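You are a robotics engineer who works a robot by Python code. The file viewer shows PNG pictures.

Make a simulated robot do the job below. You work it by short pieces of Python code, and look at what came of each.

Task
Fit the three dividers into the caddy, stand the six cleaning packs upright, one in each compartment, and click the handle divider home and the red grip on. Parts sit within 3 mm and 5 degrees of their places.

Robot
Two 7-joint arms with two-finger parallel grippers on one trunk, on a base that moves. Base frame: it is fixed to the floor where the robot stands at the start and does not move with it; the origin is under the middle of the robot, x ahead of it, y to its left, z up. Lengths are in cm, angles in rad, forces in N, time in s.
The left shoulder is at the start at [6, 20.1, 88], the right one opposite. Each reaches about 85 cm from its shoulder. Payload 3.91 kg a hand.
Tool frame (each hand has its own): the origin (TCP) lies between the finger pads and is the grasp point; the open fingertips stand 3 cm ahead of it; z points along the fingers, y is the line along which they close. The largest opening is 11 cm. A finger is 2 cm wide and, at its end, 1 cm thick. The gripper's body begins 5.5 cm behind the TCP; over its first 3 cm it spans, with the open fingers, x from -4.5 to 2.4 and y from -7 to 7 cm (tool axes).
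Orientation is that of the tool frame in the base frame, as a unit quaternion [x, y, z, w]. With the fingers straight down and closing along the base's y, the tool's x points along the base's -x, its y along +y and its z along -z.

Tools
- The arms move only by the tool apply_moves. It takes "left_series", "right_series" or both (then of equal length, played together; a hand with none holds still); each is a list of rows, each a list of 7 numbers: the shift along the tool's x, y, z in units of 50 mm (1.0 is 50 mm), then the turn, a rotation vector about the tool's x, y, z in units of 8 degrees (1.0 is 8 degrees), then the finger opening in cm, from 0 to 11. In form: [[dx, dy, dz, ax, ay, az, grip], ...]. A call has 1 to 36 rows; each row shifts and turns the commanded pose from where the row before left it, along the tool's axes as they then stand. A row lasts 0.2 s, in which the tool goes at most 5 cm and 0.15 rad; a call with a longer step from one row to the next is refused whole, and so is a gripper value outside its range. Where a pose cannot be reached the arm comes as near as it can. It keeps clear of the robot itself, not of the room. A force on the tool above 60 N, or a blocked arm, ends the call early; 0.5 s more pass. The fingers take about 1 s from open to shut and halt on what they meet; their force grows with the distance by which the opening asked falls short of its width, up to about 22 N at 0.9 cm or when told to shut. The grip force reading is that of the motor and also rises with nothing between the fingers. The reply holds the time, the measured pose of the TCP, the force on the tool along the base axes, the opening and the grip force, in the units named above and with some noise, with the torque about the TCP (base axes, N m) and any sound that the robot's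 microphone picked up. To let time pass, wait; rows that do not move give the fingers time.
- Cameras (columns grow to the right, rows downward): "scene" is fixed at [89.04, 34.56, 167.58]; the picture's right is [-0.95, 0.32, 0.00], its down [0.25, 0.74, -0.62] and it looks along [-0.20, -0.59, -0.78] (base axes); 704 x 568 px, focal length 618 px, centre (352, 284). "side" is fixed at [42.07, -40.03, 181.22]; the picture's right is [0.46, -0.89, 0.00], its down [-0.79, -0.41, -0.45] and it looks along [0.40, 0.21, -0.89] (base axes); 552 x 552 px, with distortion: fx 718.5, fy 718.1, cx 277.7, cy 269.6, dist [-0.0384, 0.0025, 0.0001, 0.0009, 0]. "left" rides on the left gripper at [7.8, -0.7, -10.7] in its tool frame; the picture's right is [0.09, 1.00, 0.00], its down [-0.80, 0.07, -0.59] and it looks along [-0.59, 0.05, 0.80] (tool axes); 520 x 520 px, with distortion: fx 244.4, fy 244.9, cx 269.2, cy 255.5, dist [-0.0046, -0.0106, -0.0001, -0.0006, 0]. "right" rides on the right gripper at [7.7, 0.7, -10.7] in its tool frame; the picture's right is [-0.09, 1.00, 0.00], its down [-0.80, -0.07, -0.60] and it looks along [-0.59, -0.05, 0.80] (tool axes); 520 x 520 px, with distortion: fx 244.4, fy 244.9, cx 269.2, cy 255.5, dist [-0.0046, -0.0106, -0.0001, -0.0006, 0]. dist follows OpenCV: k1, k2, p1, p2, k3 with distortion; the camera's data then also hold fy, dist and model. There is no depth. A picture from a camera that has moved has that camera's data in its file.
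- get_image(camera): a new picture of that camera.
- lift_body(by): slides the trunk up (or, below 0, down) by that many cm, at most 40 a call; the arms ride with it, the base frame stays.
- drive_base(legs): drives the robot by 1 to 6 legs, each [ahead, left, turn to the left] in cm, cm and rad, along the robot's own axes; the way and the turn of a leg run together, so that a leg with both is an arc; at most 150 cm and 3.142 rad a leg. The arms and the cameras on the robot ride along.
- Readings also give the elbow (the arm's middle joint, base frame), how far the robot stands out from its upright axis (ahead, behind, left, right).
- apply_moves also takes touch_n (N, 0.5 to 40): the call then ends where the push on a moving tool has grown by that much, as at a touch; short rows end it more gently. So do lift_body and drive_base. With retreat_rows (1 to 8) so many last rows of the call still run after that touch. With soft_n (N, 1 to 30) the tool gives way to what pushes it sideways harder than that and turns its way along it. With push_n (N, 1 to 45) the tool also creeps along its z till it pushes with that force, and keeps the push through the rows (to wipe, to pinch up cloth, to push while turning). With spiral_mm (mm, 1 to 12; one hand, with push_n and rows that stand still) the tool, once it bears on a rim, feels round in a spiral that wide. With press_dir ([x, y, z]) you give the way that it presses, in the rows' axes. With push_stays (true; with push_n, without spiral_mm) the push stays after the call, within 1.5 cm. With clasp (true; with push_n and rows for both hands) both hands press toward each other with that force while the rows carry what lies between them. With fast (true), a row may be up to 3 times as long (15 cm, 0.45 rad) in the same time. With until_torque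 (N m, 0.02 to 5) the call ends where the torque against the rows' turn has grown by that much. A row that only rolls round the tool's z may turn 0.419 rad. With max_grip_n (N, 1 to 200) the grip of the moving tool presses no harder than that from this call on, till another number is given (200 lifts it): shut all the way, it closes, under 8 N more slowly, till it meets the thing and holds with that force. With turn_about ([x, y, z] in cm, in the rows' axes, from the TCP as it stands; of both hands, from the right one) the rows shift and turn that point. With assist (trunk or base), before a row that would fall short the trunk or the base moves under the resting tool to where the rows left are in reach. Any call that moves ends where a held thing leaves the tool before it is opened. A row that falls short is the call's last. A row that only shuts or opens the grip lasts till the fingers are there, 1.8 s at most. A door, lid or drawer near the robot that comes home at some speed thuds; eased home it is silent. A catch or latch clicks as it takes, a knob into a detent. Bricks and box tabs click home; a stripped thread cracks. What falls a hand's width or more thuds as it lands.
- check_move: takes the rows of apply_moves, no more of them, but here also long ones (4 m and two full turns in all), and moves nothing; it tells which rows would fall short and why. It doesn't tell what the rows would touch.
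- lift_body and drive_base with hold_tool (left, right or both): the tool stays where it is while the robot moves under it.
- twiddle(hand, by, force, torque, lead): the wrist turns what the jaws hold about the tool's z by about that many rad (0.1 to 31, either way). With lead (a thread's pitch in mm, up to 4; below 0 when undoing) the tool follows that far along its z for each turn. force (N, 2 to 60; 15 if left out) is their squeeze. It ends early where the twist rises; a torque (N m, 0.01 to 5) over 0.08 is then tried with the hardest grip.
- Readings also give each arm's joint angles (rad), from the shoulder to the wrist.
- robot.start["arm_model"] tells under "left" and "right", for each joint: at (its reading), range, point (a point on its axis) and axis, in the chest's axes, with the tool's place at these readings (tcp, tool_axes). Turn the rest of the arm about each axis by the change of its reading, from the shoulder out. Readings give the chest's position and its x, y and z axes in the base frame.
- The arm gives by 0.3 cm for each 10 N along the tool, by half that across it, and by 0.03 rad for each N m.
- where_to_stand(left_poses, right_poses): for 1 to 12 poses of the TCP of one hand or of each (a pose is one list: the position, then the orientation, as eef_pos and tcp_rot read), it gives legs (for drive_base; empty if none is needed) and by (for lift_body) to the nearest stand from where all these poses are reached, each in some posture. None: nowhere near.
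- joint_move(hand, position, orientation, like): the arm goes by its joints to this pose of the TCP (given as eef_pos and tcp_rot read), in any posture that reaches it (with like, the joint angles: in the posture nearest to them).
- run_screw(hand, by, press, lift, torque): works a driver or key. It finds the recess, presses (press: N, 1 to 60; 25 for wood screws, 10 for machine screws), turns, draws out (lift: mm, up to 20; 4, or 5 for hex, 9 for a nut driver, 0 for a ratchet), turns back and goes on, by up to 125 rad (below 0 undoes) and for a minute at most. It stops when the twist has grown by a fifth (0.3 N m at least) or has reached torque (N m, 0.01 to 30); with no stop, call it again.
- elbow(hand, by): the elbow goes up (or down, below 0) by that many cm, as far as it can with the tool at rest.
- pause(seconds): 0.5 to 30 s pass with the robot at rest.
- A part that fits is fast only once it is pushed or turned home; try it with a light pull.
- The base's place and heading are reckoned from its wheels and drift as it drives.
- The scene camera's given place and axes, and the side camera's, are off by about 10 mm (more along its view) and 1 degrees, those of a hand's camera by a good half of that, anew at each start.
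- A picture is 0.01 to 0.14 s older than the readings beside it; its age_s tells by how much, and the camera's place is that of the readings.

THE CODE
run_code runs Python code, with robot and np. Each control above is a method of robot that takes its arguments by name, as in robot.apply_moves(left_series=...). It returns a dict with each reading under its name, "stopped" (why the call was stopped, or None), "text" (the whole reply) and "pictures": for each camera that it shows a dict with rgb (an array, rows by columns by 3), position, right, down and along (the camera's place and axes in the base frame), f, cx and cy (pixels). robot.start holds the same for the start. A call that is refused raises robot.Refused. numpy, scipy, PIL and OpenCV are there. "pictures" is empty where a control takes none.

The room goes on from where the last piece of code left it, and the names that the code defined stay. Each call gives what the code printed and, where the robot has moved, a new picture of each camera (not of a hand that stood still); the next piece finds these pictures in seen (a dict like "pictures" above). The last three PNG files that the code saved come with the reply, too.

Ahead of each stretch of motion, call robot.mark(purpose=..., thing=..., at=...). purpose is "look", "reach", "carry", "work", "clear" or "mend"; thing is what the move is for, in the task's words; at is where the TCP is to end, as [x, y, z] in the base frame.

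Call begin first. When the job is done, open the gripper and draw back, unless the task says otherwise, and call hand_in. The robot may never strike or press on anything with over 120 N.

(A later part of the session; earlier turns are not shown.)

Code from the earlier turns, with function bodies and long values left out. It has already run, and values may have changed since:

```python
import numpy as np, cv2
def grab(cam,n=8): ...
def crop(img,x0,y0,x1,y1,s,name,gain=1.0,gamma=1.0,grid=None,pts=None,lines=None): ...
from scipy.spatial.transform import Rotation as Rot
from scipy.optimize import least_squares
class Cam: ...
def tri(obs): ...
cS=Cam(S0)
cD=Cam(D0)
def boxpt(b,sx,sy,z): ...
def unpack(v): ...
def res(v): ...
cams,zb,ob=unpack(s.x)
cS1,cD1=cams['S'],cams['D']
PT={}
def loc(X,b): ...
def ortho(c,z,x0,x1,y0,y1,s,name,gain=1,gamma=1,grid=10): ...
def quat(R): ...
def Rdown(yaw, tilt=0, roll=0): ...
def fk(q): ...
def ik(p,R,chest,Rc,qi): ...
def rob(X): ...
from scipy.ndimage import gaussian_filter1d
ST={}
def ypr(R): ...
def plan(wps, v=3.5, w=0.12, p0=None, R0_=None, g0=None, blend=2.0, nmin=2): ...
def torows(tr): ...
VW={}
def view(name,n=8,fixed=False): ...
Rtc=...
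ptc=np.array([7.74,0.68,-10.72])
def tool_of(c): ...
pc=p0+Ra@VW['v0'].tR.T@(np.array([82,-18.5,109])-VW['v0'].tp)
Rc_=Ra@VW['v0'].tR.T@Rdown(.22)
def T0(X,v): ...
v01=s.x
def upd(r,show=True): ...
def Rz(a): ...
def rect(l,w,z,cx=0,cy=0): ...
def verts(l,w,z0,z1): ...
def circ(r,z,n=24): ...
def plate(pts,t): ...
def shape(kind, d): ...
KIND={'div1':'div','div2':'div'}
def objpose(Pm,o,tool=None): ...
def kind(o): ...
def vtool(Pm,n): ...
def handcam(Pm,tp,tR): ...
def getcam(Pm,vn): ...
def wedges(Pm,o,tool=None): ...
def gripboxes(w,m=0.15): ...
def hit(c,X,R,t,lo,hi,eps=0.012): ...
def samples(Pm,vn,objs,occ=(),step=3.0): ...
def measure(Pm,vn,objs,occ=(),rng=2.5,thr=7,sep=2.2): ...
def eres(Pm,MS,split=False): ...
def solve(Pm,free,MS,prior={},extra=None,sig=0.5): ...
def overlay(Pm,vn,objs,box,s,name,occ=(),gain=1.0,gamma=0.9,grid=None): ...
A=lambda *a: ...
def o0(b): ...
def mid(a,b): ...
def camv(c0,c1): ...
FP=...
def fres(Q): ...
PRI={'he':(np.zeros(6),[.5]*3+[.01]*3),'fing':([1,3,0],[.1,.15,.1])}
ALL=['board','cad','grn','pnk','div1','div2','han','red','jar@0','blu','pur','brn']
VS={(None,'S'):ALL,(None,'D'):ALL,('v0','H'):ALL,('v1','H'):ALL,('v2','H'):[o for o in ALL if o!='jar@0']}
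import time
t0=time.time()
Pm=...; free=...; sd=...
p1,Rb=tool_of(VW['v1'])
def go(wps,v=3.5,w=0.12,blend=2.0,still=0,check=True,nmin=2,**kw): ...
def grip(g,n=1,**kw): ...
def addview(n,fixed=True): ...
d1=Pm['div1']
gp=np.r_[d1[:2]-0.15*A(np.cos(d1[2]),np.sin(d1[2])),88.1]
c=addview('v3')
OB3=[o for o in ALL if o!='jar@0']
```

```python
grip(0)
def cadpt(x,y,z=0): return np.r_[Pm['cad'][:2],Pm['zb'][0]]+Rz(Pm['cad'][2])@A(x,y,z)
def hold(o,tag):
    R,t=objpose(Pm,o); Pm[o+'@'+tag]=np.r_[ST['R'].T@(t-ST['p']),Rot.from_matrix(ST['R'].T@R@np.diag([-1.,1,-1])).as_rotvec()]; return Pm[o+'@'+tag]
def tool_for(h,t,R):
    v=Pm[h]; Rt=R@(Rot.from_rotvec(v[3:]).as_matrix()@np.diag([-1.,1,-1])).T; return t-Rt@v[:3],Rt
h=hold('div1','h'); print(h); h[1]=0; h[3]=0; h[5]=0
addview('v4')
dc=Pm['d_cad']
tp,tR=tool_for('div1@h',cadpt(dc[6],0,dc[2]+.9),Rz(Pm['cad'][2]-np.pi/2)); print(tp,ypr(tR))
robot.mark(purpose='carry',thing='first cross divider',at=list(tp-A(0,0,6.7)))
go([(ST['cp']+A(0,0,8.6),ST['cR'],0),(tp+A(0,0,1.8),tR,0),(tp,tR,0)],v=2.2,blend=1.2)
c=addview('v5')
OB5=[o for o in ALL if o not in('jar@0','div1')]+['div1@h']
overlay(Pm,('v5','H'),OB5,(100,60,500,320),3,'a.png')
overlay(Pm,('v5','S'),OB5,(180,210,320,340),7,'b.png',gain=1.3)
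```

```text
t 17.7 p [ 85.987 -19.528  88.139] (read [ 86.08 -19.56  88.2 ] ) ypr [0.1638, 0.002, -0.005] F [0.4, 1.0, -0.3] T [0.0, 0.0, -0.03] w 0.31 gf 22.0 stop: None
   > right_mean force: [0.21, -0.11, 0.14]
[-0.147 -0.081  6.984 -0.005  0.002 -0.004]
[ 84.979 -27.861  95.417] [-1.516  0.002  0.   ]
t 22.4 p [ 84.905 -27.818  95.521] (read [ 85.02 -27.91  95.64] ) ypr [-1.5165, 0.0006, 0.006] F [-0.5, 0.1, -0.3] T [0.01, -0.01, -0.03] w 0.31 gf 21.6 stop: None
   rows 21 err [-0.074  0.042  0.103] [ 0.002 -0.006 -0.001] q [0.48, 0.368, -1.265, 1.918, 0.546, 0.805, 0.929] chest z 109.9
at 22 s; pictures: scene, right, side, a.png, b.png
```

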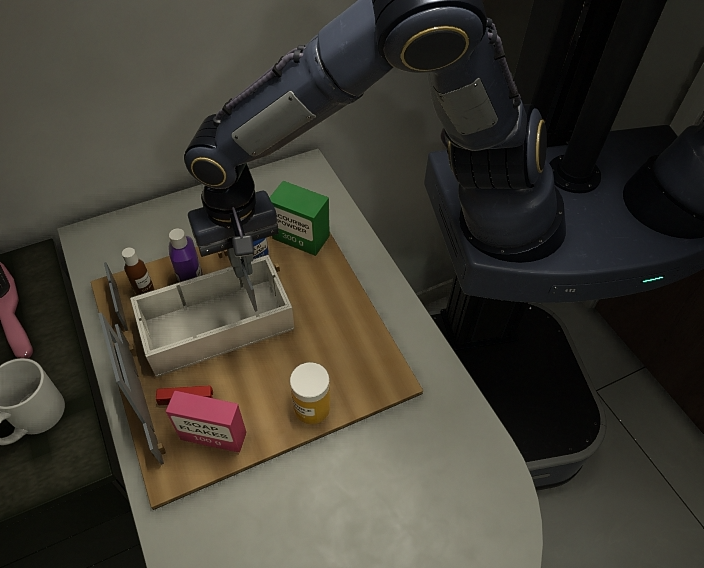

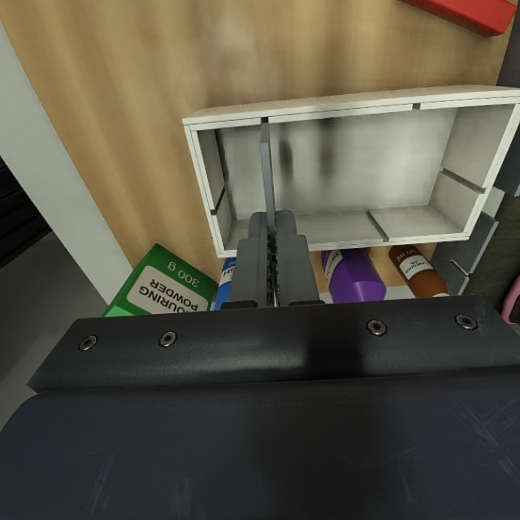

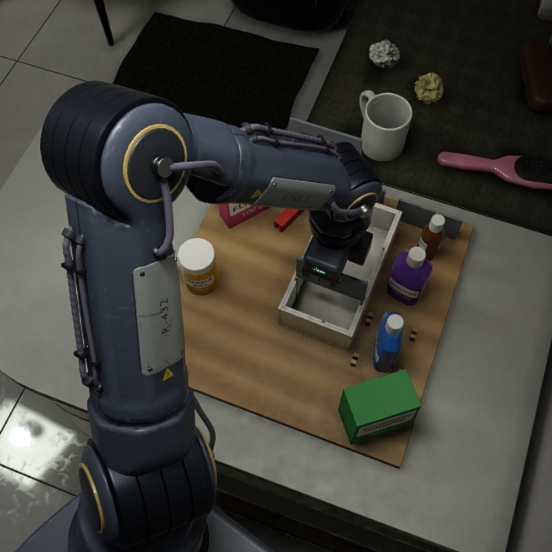

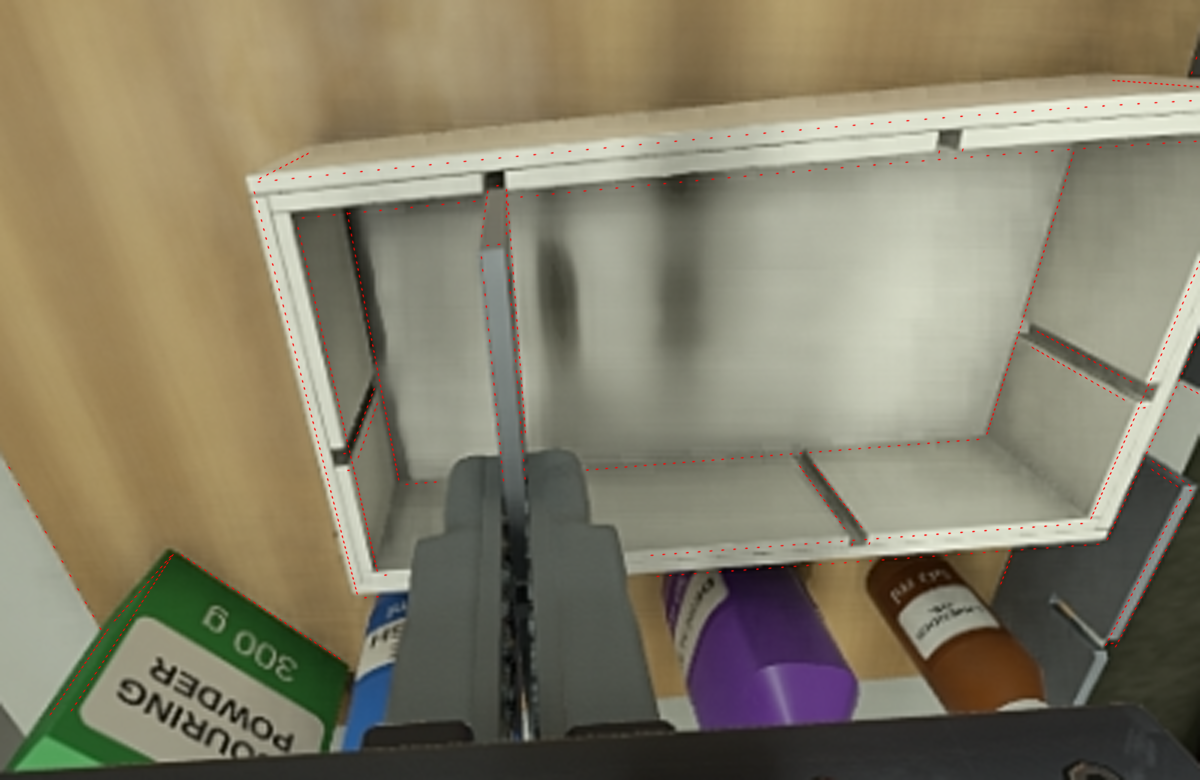

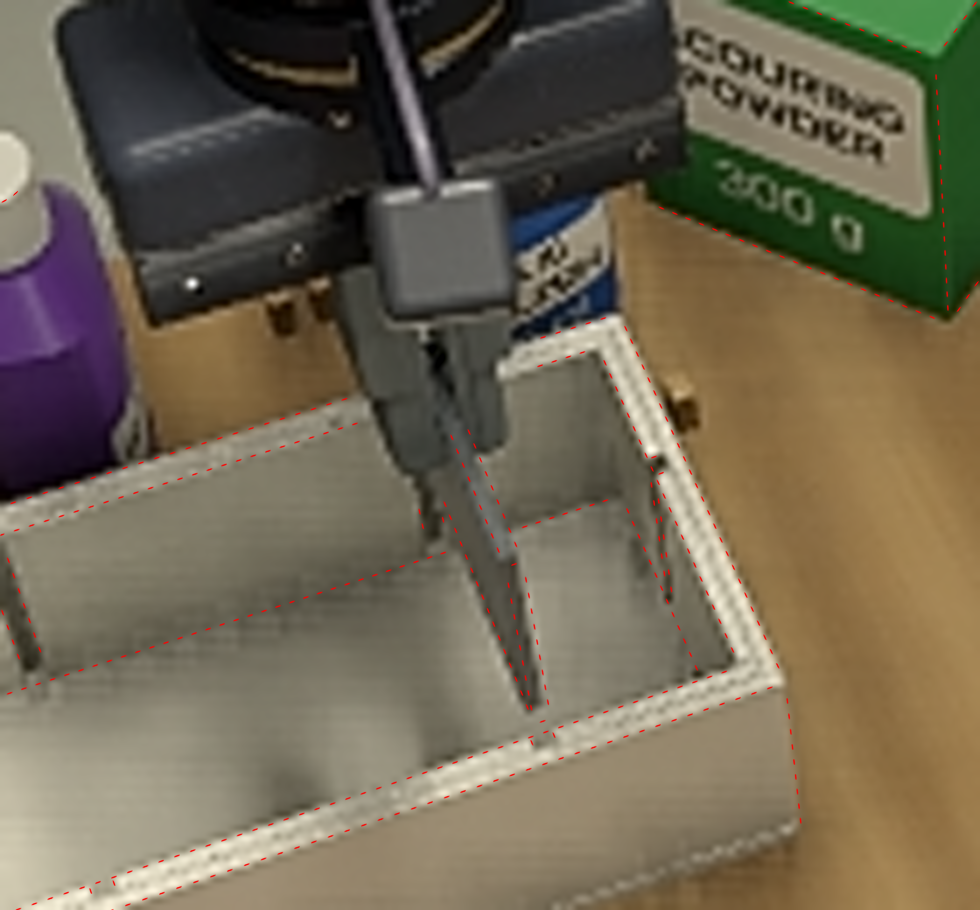

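```python
a=VW['v3'].img[60:300,10:220].mean(2).astype(np.float32); b=VW['v4'].img[60:300,10:220].mean(2).astype(np.float32)
print('shift v3->v4',cv2.phaseCorrelate(a,b,cv2.createHanningWindow(a.shape[::-1],cv2.CV_32F)))
print(np.round(np.array(ST['dlog']),4).tolist())
EPRI=(np.zeros(6),[.07]*3+[.003]*3)
for n in VW: PRI['e_'+n]=EPRI
def addview(n,fixed=True):
    c=view(n,fixed=fixed); c.cp=ST['cp'].copy(); c.cR=ST['cR'].copy(); c.rp=A(*ST['r']['right_eef_pos']); c.rR=Rot.from_quat(ST['r']['right_tcp_rot']).as_matrix(); Pm['e_'+n]=np.zeros(6); PRI['e_'+n]=EPRI; return c
VS[('v3','H')]=OB3; VS[('v4','H')]=OB5; VS[('v5','H')]=OB5
def locate(n,objs,occ=(),free=(),rngs=(4,2.5,1.5),prior={},extra_vs={}):
    global Pm
    for rng in rngs:
        MS=measure(Pm,(n,'H'),objs,occ,rng=rng)
        for vn,(ob_,oc_) in extra_vs.items(): MS+=measure(Pm,vn,ob_,oc_,rng=min(rng,2))
        Pm,sd=solve(Pm,['e_'+n]+list(free),MS,{**PRI,**prior})
    e=eres(Pm,MS); p,R=vtool(Pm,n)
    print(n,'n',len(e),'med',round(np.median(np.abs(e)),3),'tool',p,np.round(ypr(R),4).tolist(),'e',Pm['e_'+n],'sd',sd['e_'+n][:3])
    for k in free: print('  ',k,Pm[k],sd[k])
    return p,R
for n in ('v3','v4','v5'): locate(n,[o for o in VS[(n,'H')] if '@h' not in o],occ=[o for o in VS[(n,'H')] if '@h' in o])
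PRI['div1@h']=(Pm['div1@h'].copy(),[.1,.02,.1,.003,.005,.002])
def allms(rng):
    return sum([measure(Pm,vn,*(objs if isinstance(objs,tuple) else (objs,())),rng=rng) for vn,objs in VS.items()],[])
VS[('v5','S')]=(['div1@h'],['cad']); VS[('v5','D')]=(['div1@h'],['cad'])
def link(Q):
    R,t=objpose(Q,'div1@h',vtool(Q,'v4')); R0_,t0_=objpose(Q,'div1')
    d=R0_.T@(t-t0_); w=Rot.from_matrix(R0_.T@R).as_rotvec()
    return np.r_[fres(Q),d[0]/.02,d[2]/.02,w[1]/.002]
for it,rng in enumerate([2,1.5]):
    MS=allms(rng)
    free=['zb','he','cS','cD','fing','div1@h']+ALL+['e_'+n for n in VW]+[k for k in Pm if k.startswith('d_')]
    Pm,sd=solve(Pm,free,MS,PRI,link); e=eres(Pm,MS); print(it,len(e),np.median(np.abs(e)))
Pm['blu'][2]=.21; Pm['pur'][2]=1.51
for k in free: print(k,Pm[k],sd[k])
def incad(o,n):
    R,t=objpose(Pm,o,vtool(Pm,n)); Rc=Rz(Pm['cad'][2]); return Rc.T@(t-cadpt(0,0)),Rot.from_matrix(Rc.T@R).as_euler('ZYX')
print(incad('div1@h','v5'))
for n in VW: p,R=vtool(Pm,n); print(n,p,np.round(ypr(R),4).tolist())
overlay(Pm,('v5','H'),OB5,(170,80,400,280),5,'a.png')
overlay(Pm,('v5','D'),OB5,(270,220,390,350),7,'b.png',gain=1.3)
crop(VW['v5'].img,245,105,285,150,20,'c.png')
```

```text
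shift v3->v4 ((-0.26683261463738006, -0.3613934712098228), 0.9610660988607524)
[[-0.0445, 0.0044, -0.0791, 0.0021, -0.0022, -0.0016], [-0.1291, 0.0684, -0.0994, 0.0017, -0.0009, 0.0007], [-0.087, -0.0468, -0.0609, 0.0011, 0.0004, -0.0003], [-0.0979, 0.1106, -0.1186, -0.0025, 0.0004, 0.0005]]
v3 n 346 med 0.123 tool [ 86.026 -19.711  88.135] [0.1635, -0.004, 0.0021] e [ 0.052 -0.022  0.044  0.002 -0.001 -0.001] sd [0.003 0.004 0.007]
v4 n 315 med 0.135 tool [ 86.019 -19.668  88.141] [0.1634, 0.0022, -0.0031] e [ 0.033 -0.139  0.002  0.002  0.    -0.   ] sd [0.003 0.004 0.007]
v5 n 750 med 0.156 tool [ 85.054 -27.976  95.533] [-1.5175, -0.0007, 0.0039] e [ 0.149 -0.157  0.012  0.001  0.002 -0.001] sd [0.007 0.006 0.005]
0 5097 0.11701596261807884
1 5070 0.11459374796033739
zb [81.124] [0.095]
he [-0.424 -0.273  0.46  -0.003  0.005 -0.002] [0.035 0.024 0.087 0.001 0.001 0.002]
cS [ 1.493 -3.327 -0.765  0.038  0.004 -0.033] [0.128 0.107 0.16  0.001 0.001 0.002]
cD [-0.935 -1.272  1.839  0.003 -0.001 -0.032] [0.108 0.128 0.18  0.001 0.001 0.002]
fing [0.938 2.913 0.119] [0.013 0.094 0.021]
div1@h [-0.217  0.     7.005 -0.002  0.002  0.   ] [0.038 0.013 0.085 0.002 0.002 0.002]
board [ 86.685 -24.513   0.082] [0.044 0.036 0.002]
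cad [ 90.892 -27.644   0.053] [0.048 0.039 0.002]
grn [ 72.291 -41.188  -0.818] [0.055 0.054 0.002]
pnk [95.729 -8.956 -0.567] [0.058 0.042 0.003]
div1 [ 86.168 -19.547   0.165] [0.045 0.033 0.002]
div2 [105.181 -36.617  -1.521] [0.07  0.067 0.003]
han [104.324 -18.065  -1.492] [0.064 0.055 0.002]
red [ 98.315 -16.216  -0.276] [0.061 0.044 0.003]
jar@0 [ 86.108 -13.718   0.009] [0.047 0.035 2.99 ]
blu [ 81.986 -38.813   0.21 ] [0.053 0.051 2.996]
pur [ 93.013 -37.782   1.51 ] [0.059 0.054 2.981]
brn [100.909 -38.429   0.257] [0.069 0.064 2.999]
e_v0 [ 0.023  0.04  -0.062  0.    -0.002  0.   ] [0.06  0.061 0.062 0.002 0.001 0.001]
e_v1 [-0.077  0.035  0.053  0.001  0.001  0.002] [0.034 0.035 0.035 0.001 0.001 0.001]
e_v2 [-0.035  0.045 -0.029 -0.     0.     0.   ] [0.032 0.032 0.032 0.001 0.001 0.001]
e_v3 [ 0.006  0.029  0.035  0.002 -0.    -0.001] [0.032 0.032 0.036 0.001 0.001 0.001]
e_v4 [-0.016 -0.089 -0.006  0.002  0.001  0.   ] [0.032 0.032 0.036 0.001 0.001 0.001]
e_v5 [ 0.098 -0.061  0.008  0.001  0.001  0.   ] [0.044 0.044 0.031 0.001 0.001 0.001]
d_board [42.234 42.109] [0.074 0.074]
d_cad [22.726 11.443  6.386 21.163  9.873  0.588 -5.948  3.911 -1.103  0.517] [0.041 0.021 0.016 0.038 0.018 0.015 0.012 0.011 0.007 0.005]
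d_grn [8.994 5.379 9.947] [0.022 0.018 0.025]
d_pnk [9.009 3.151 9.488] [0.024 0.013 0.024]
d_red [8.011 1.721 2.1  ] [0.043 0.019 0.02 ]
d_div [10.537  5.797  0.384  0.938  0.594] [0.035 0.019 0.007 0.025 0.036]
d_han [21.666  6.03   0.459 13.822 10.989 16.275  8.616 10.31  14.575] [0.057 0.036 0.018 0.092 0.111 0.048 0.094 0.046 0.044]
d_jar [2.702 8.991] [0.025 0.035]
d_blu [ 1.095 12.455] [0.08  0.038]
d_pur [ 1.198 12.445] [0.222 0.032]
d_brn [ 0.999 10.442] [0.041 0.04 ]
(array([-5.86 , -0.138,  7.4  ]), array([-1.57 ,  0.003,  0.007]))
v0 [ 60.681   3.7   130.93 ] [1.3979, -0.0012, 0.0006]
v1 [ 81.735 -18.665 109.169] [0.2187, 0.002, -0.007]
v2 [ 85.512 -19.436  94.382] [0.1729, -0.0058, 0.0082]
v3 [ 85.98  -19.659  88.126] [0.164, -0.0043, 0.002]
v4 [ 85.971 -19.617  88.133] [0.1643, 0.0015, -0.0031]
v5 [ 85.003 -27.879  95.529] [-1.5165, -0.0003, 0.0047]
at 22 s; pictures: a.png, b.png, c.png
```

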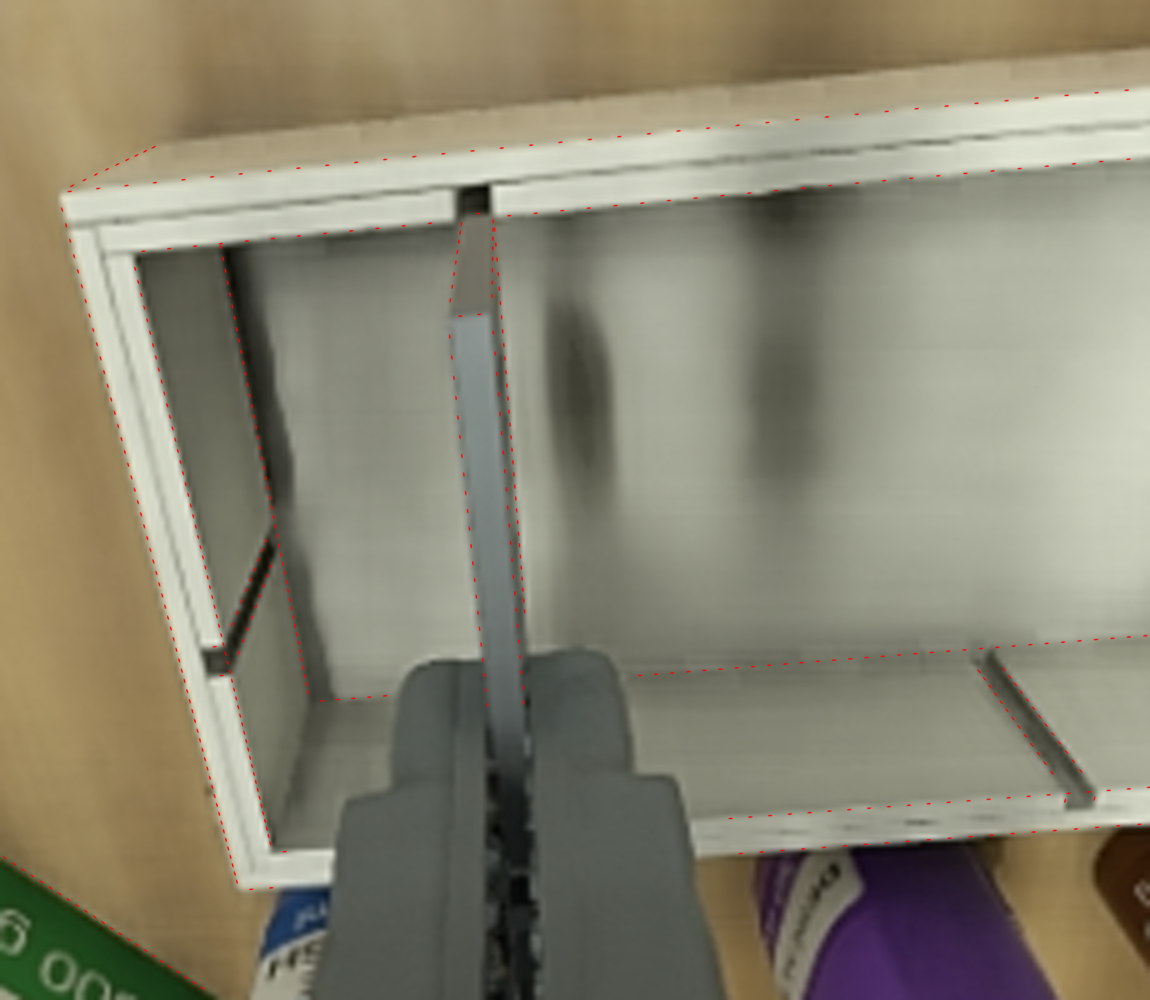

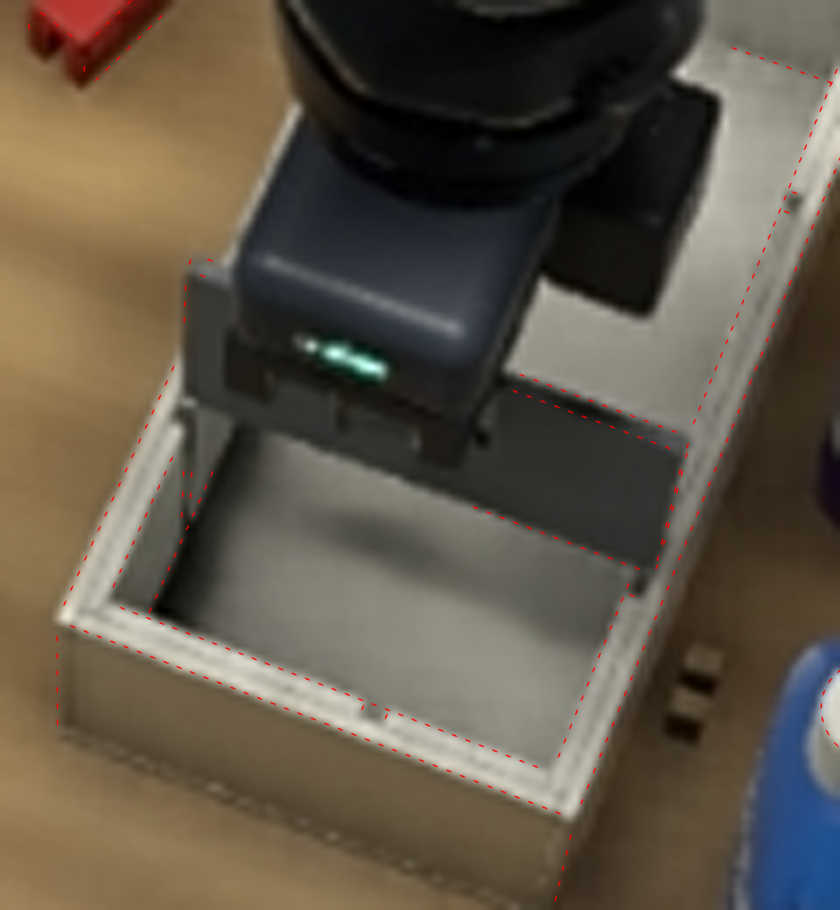

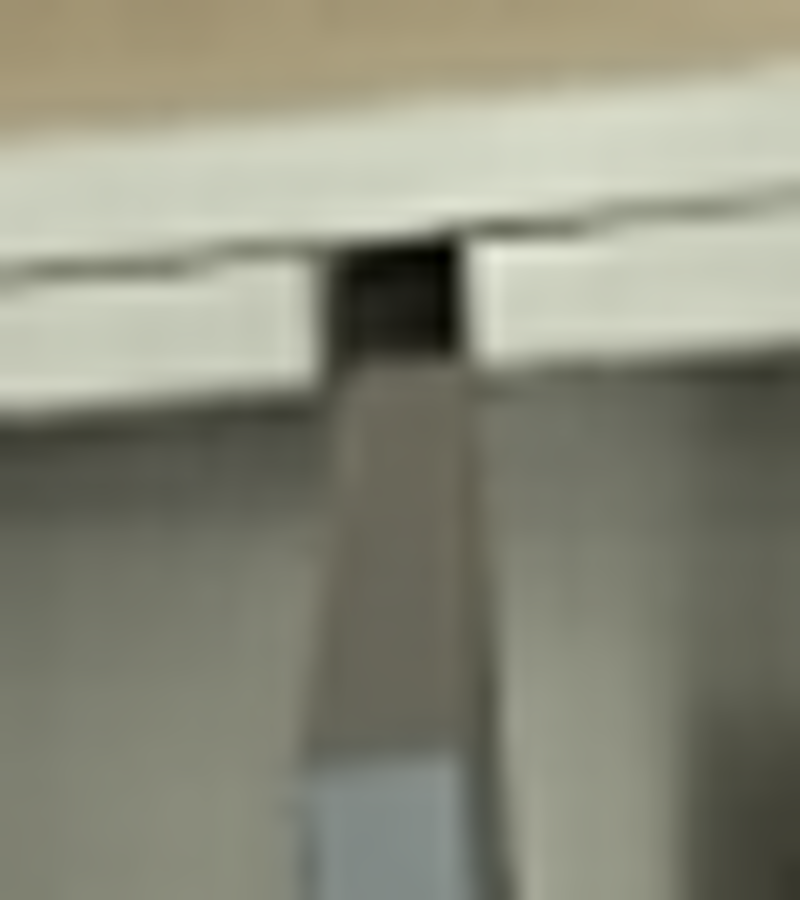

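```python
def fine(o,n,pos,yaw,krot=1.0):
    # commanded pose that brings the held thing to pos/yaw (caddy frame), from where view n shows it
    p,R=vtool(Pm,n); Ro,to=objpose(Pm,o,(p,R))
    dR=Rot.from_rotvec(krot*Rot.from_matrix(Rz(Pm['cad'][2]+yaw)@Ro.T).as_rotvec()).as_matrix()
    p2=cadpt(*pos)+dR@(p-to)
    return VW[n].cp+(p2-p),dR@VW[n].cR
VW['v5'].cp=ST['cp'].copy(); VW['v5'].cR=ST['cR'].copy()
dc=Pm['d_cad']
tp,tR=fine('div1@h','v5',(dc[6],0,dc[2]+.25),-np.pi/2,.7); print(tp,ypr(tR))
go([(tp,tR,0)],v=.5,touch_n=3)
addview('v6')
locate('v6',['cad','board','grn','div2'],occ=['div1@h','blu','pur','brn','han'])
print(incad('div1@h','v6'))
overlay(Pm,('v6','D'),OB5,(270,220,390,350),7,'b.png',gain=1.3)
overlay(Pm,('v6','H'),OB5,(245,105,285,150),20,'c.png')
```

```text
[ 84.915 -27.713  94.653] [-1.516  0.004 -0.005]
t 23.5 p [ 84.804 -27.837  94.825] (read [ 84.79 -27.71  94.86] ) ypr [-1.5173, 0.0062, -0.0089] F [0.1, 1.2, -0.4] T [-0.01, -0.02, 0.02] w 0.31 gf 22.1 stop: None
   rows 4 err [-0.112 -0.124  0.172] [-0.003  0.004 -0.001] q [0.508, 0.394, -1.239, 1.918, 0.562, 0.799, 0.92] chest z 109.9
v6 n 644 med 0.116 tool [ 84.86  -27.767  94.717] [-1.5163, 0.0053, -0.0097] e [ 0.056  0.07  -0.108  0.001  0.001  0.001] sd [0.007 0.006 0.005]
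(array([-6.097, -0.058,  6.59 ]), array([-1.57 , -0.003, -0.008]))
at 24 s; pictures: scene, right, side, b.png, c.png
```

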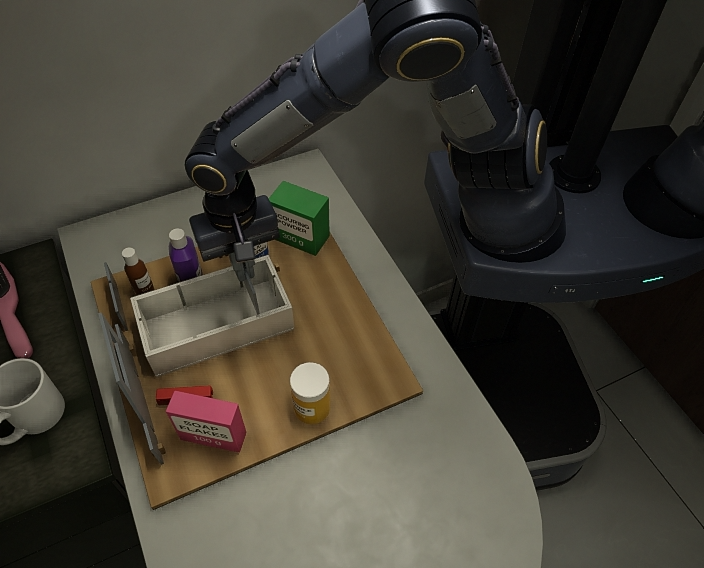

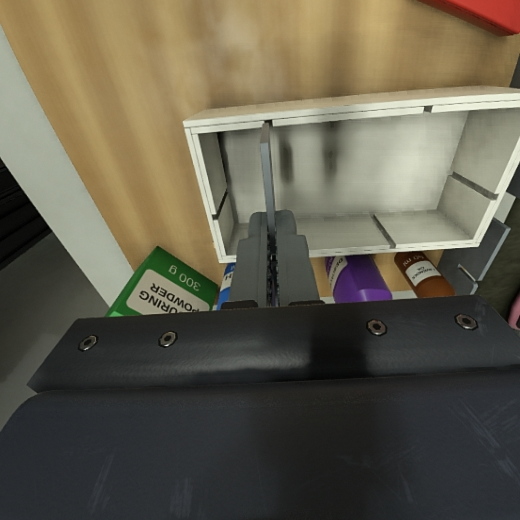

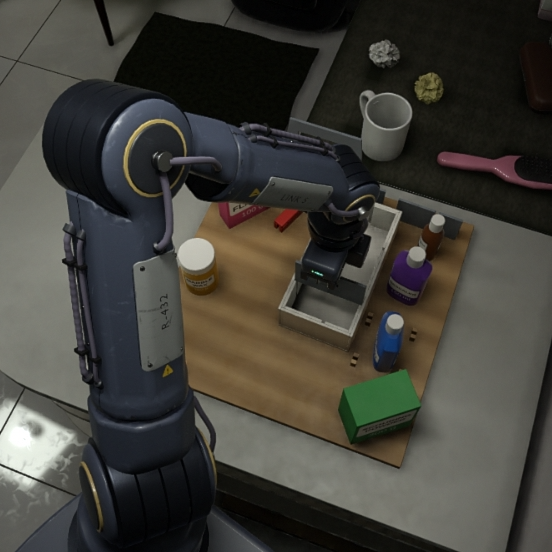

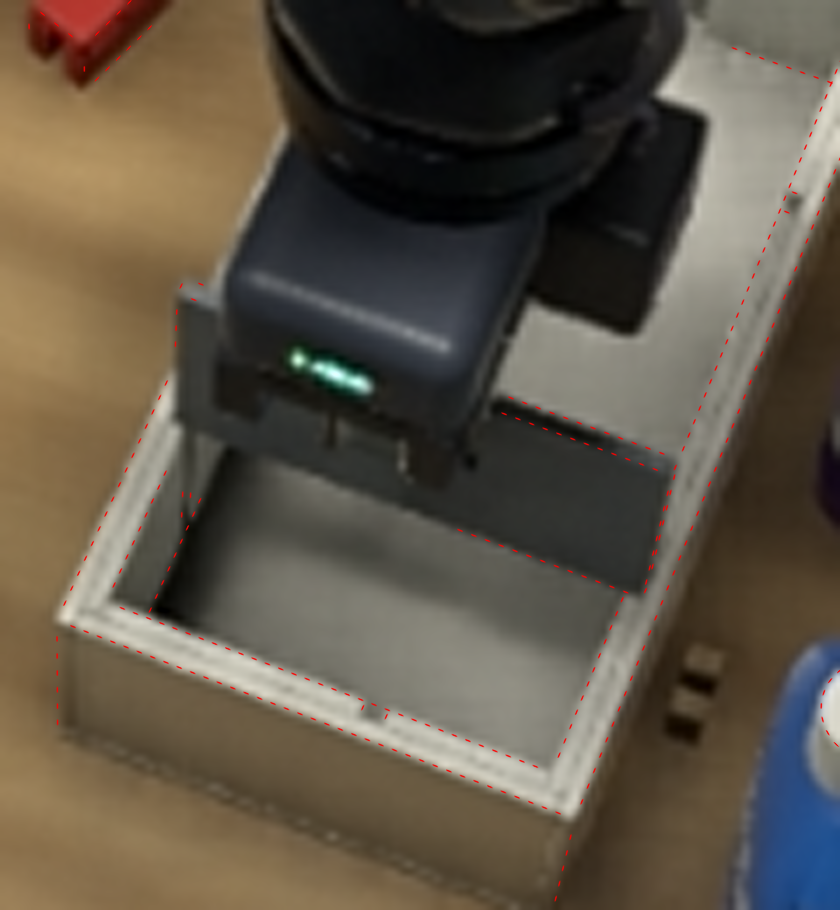

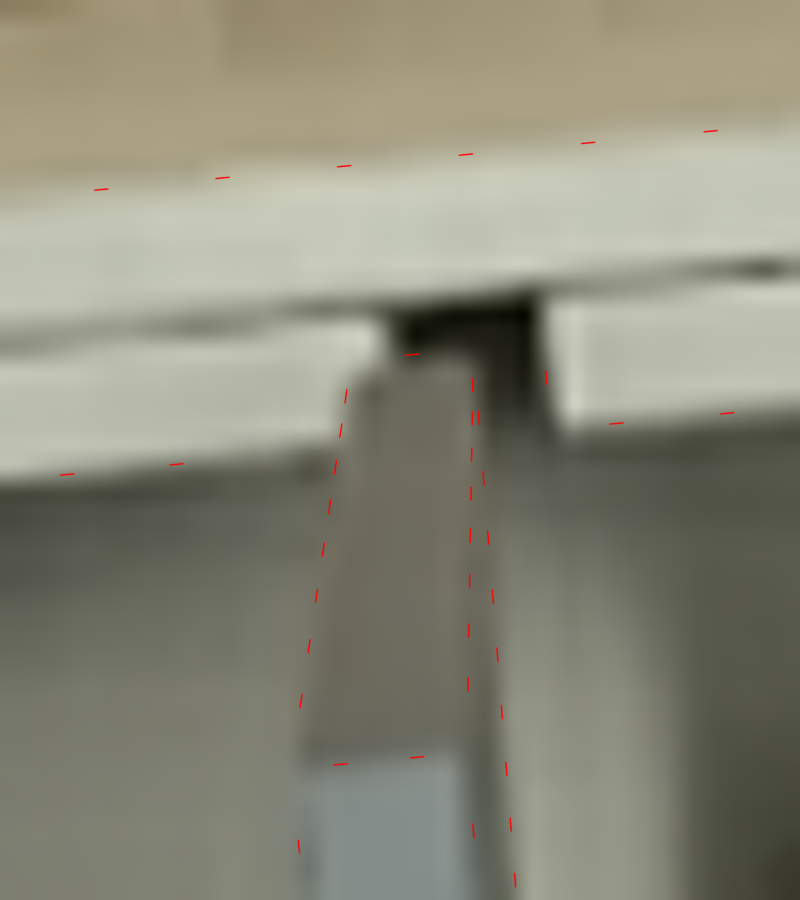

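```python
tp,tR=fine('div1@h','v6',(dc[6],0,dc[2]+.1),-np.pi/2,0.0); print(tp,ypr(tR))
go([(tp,tR,0),(tp-A(0,0,.8),tR,0)],v=.2,blend=0,touch_n=3,still=2)
addview('v7')
locate('v7',['cad','board','grn','div2'],occ=['div1@h','blu','pur','brn','han'])
print(incad('div1@h','v7'))
overlay(Pm,('v7','D'),OB5,(270,220,390,350),7,'b.png',gain=1.3)
overlay(Pm,('v7','H'),OB5,(245,105,285,150),20,'c.png')
```

```text
[ 85.061 -27.647  94.549] [-1.516  0.004 -0.005]
t 25.5 p [ 84.936 -27.579  93.926] (read [ 84.98 -27.63  93.98] ) ypr [-1.515, 0.0065, -0.0076] F [0.6, -0.6, -0.1] T [-0.02, -0.01, 0.0] w 0.31 gf 22.0 stop: None
   > right_mean force: [-0.09, -0.34, -0.3]
   rows 9 err [-0.125  0.068  0.177] [-0.003  0.003  0.001] q [0.541, 0.415, -1.204, 1.918, 0.592, 0.784, 0.901] chest z 109.9
v7 n 621 med 0.116 tool [ 85.004 -27.651  93.835] [-1.5156, 0.0054, -0.0089] e [ 0.068 -0.071 -0.091  0.001  0.001 -0.001] sd [0.007 0.006 0.006]
(array([-5.942,  0.051,  5.708]), array([-1.569, -0.003, -0.007]))
at 26 s; pictures: scene, right, side, b.png, c.png
```

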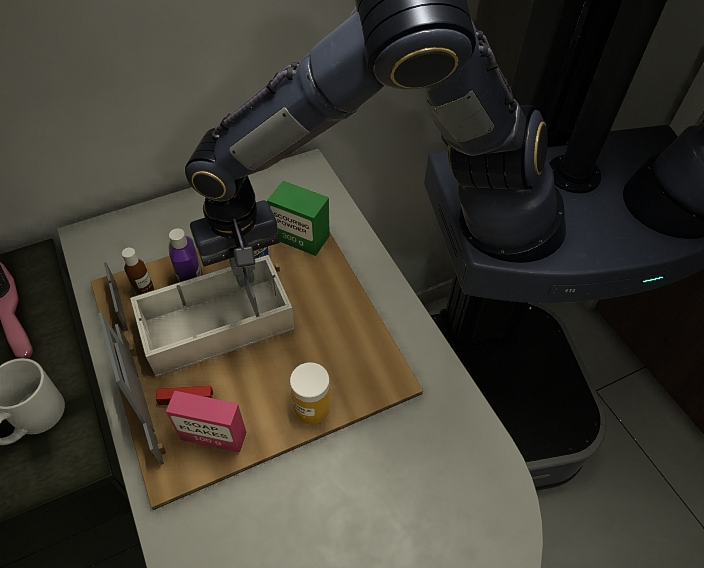

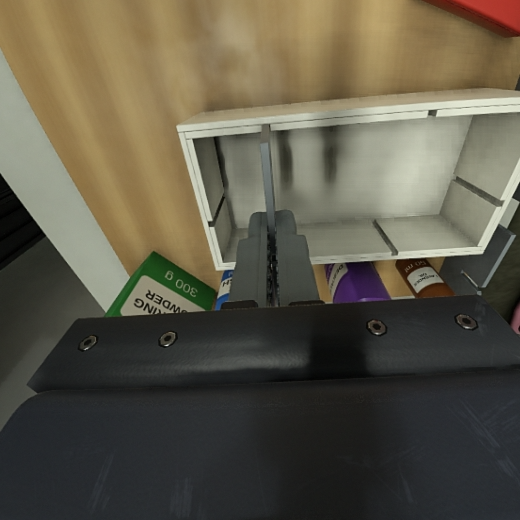

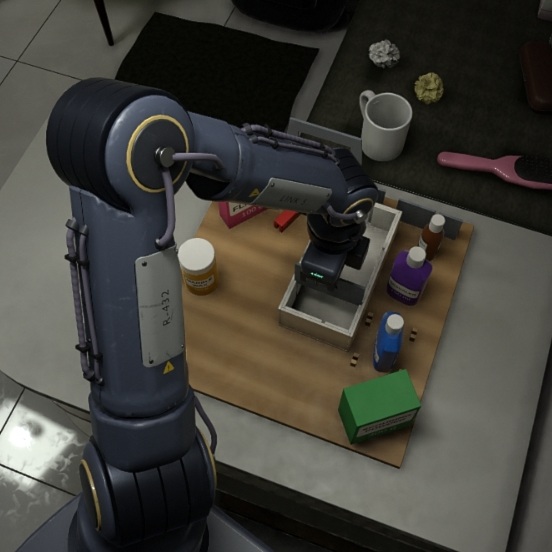

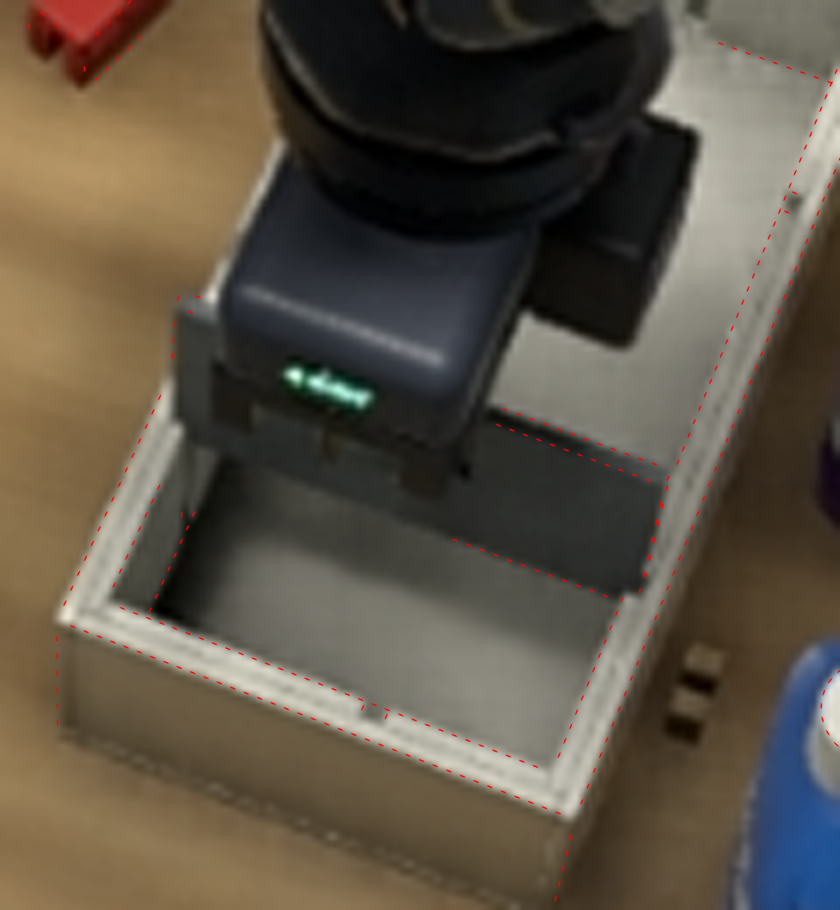

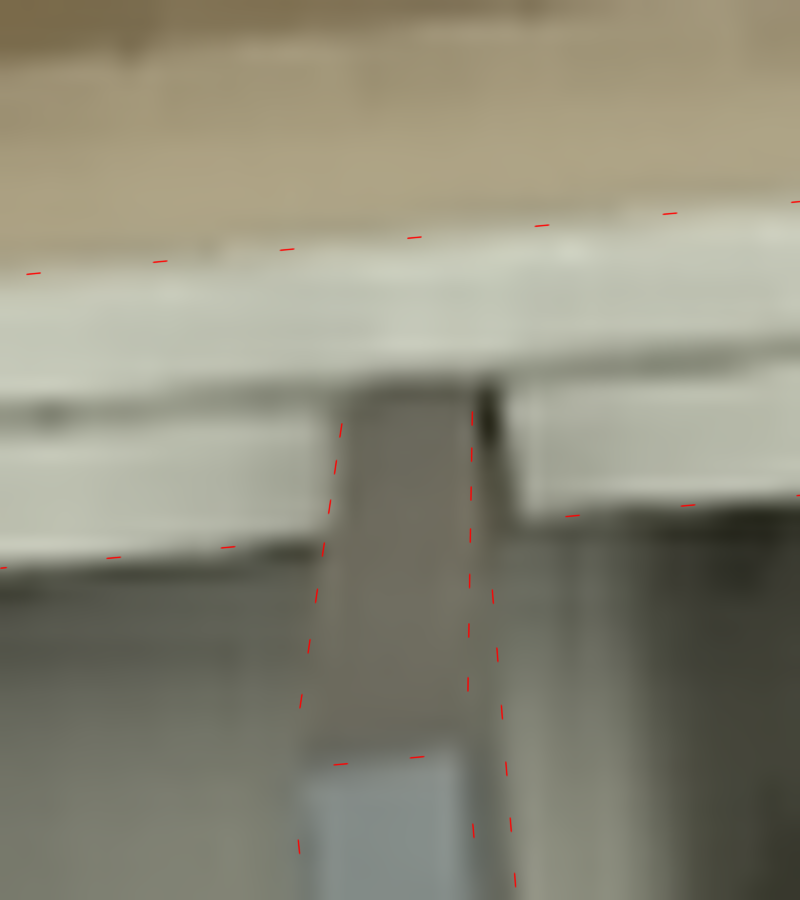

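```python
tp,tR=fine('div1@h','v7',(dc[6]-.01,0.01,dc[5]-.15),-np.pi/2,0.3); print(tp,ypr(tR))
go([(tp,tR,0)],v=.45,touch_n=5,still=2)
addview('v8')
locate('v8',['cad','board','grn','div2'],occ=['div1@h','blu','pur','brn','han'])
print(incad('div1@h','v8'))
overlay(Pm,('v8','H'),OB5,(100,60,500,320),3,'a.png')
```

```text
[ 85.033 -27.696  88.479] [-1.517  0.003 -0.003]
t 29.0 p [ 85.028 -27.691  88.902] (read [ 85.01 -27.69  88.82] ) ypr [-1.5176, 0.0048, -0.0063] F [1.0, -0.1, -0.4] T [0.02, 0.0, 0.0] w 0.31 gf 21.9 stop: stopped in row 15 (right hand): the force on the tool changed by as much as was asked; the commanded pose now lies on the row's line, as far along as the tool got
   > stopped in row 15 (right hand): the force on the tool changed by as much as was asked; the commanded pose now lies on the row's line, as far along as the tool got
   rows 16 err [-0.004  0.005  0.423] [-0.002  0.004 -0.001] q [0.716, 0.525, -1.026, 1.93, 0.75, 0.684, 0.778] chest z 109.89
v8 n 384 med 0.117 tool [ 84.98  -27.667  88.742] [-1.5164, 0.003, -0.0093] e [-0.048  0.023 -0.16   0.002  0.003  0.001] sd [0.005 0.003 0.006]
(array([-5.97 ,  0.052,  0.615]), array([-1.57 , -0.001, -0.007]))
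at 29 s; pictures: scene, right, side, a.png
```

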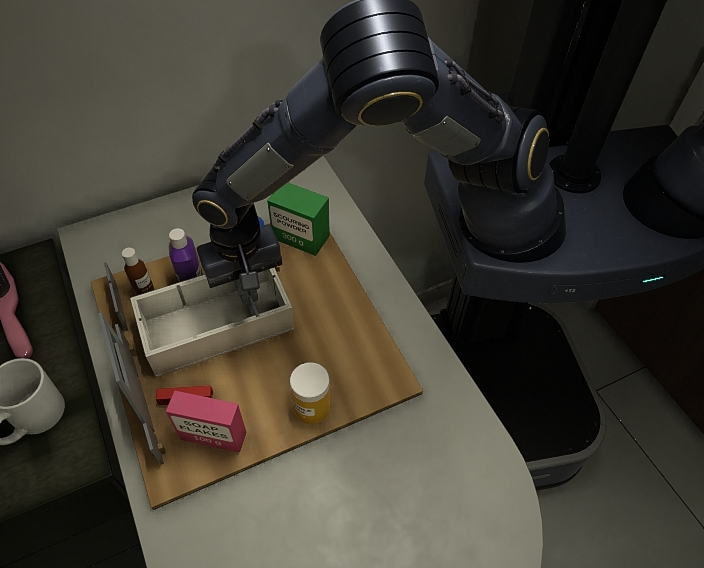

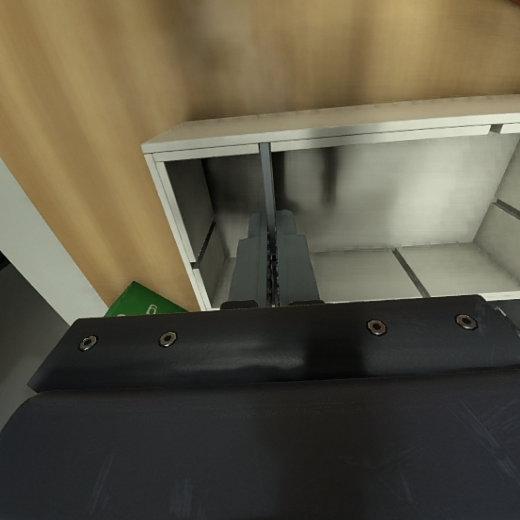

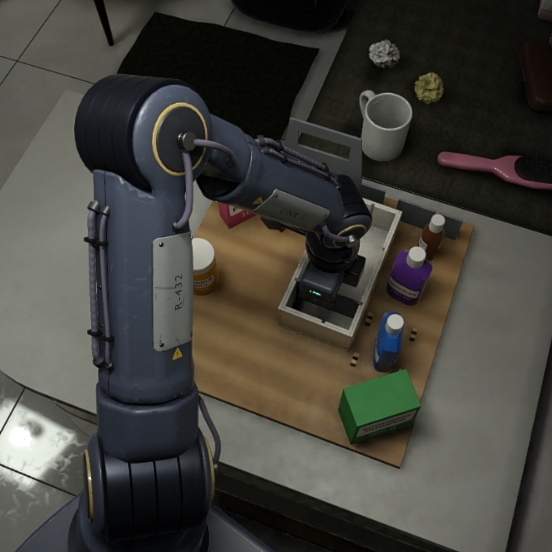

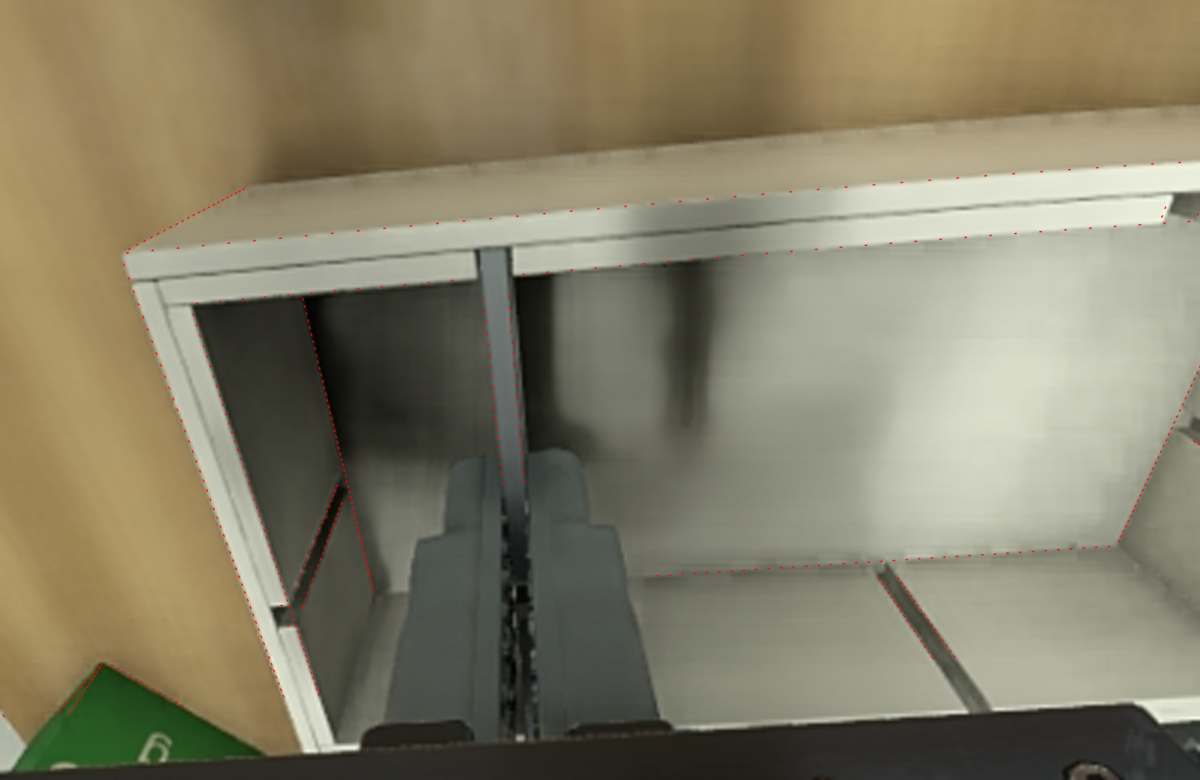

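```python
Pm['div1@in']=np.r_[cadpt(dc[6],0)[:2],Pm['cad'][2]-np.pi/2,dc[5]]
ST['cp']=np.r_[tp[:2],88.75]; ST['cR']=tR
robot.mark(purpose='clear',thing='first cross divider',at=list(ST['cp']+A(0,0,5)))
grip(1.4)
d2=Pm['div2']; gp=np.r_[d2[:2]-0.2*A(np.cos(d2[2]),np.sin(d2[2])),88.1]
robot.mark(purpose='reach',thing='second cross divider',at=list(gp))
R2=Rdown(d2[2])
go([(ST['cp']+A(0,0,5),ST['cR'],1.4),(A(92,-30.5,97.5),R2,1.4),(gp+A(-.5,.5,9.4),R2,1.4),(gp+A(0,0,6),R2,1.4)],v=3,blend=1.3)
addview('v9')
OB9=['board','cad','grn','pnk','div1@in','div2','han','red','blu','pur','brn']
locate('v9',OB9)
locate('v9',OB9,free=['div2'],extra_vs={(None,'S'):(['div2'],['brn','cad','han']),(None,'D'):(['div2'],['brn','cad'])},rngs=(2,1.5))
overlay(Pm,('v9','H'),OB9,(60,0,460,320),3,'a.png',gain=1.2)
```

```text
t 29.8 p [ 84.999 -27.743  88.739] (read [ 85.17 -27.82  88.92] ) ypr [-1.5157, 0.0069, -0.0077] F [0.0, 0.5, -0.2] T [0.01, 0.02, 0.02] w 1.42 gf 0.1 stop: None
   > right_mean force: [-0.04, 0.07, -0.1]
t 32.8 p [105.092 -36.348  94.05 ] (read [105.15 -36.35  94.11] ) ypr [-1.5165, 0.001, -0.0027] F [0.0, 0.6, -0.2] T [0.01, -0.01, -0.04] w 1.42 gf 0.0 stop: None
   rows 13 err [-0.079  0.07  -0.05 ] [-0.001  0.003  0.004] q [1.248, 0.845, -0.939, 0.902, 0.775, 1.309, 0.967] chest z 110.05
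v9 n 355 med 0.194 tool [105.245 -36.408  93.976] [-1.5162, 0.0006, -0.0034] e [ 0.153 -0.061 -0.074  0.     0.001  0.   ] sd [0.008 0.009 0.011]
v9 n 434 med 0.176 tool [105.243 -36.408  93.974] [-1.5162, 0.0006, -0.0033] e [ 0.151 -0.06  -0.075  0.     0.001  0.   ] sd [0.008 0.009 0.011]
   div2 [105.179 -36.612  -1.52 ] [0.007 0.017 0.002]
at 33 s; pictures: scene, right, side, a.png
```

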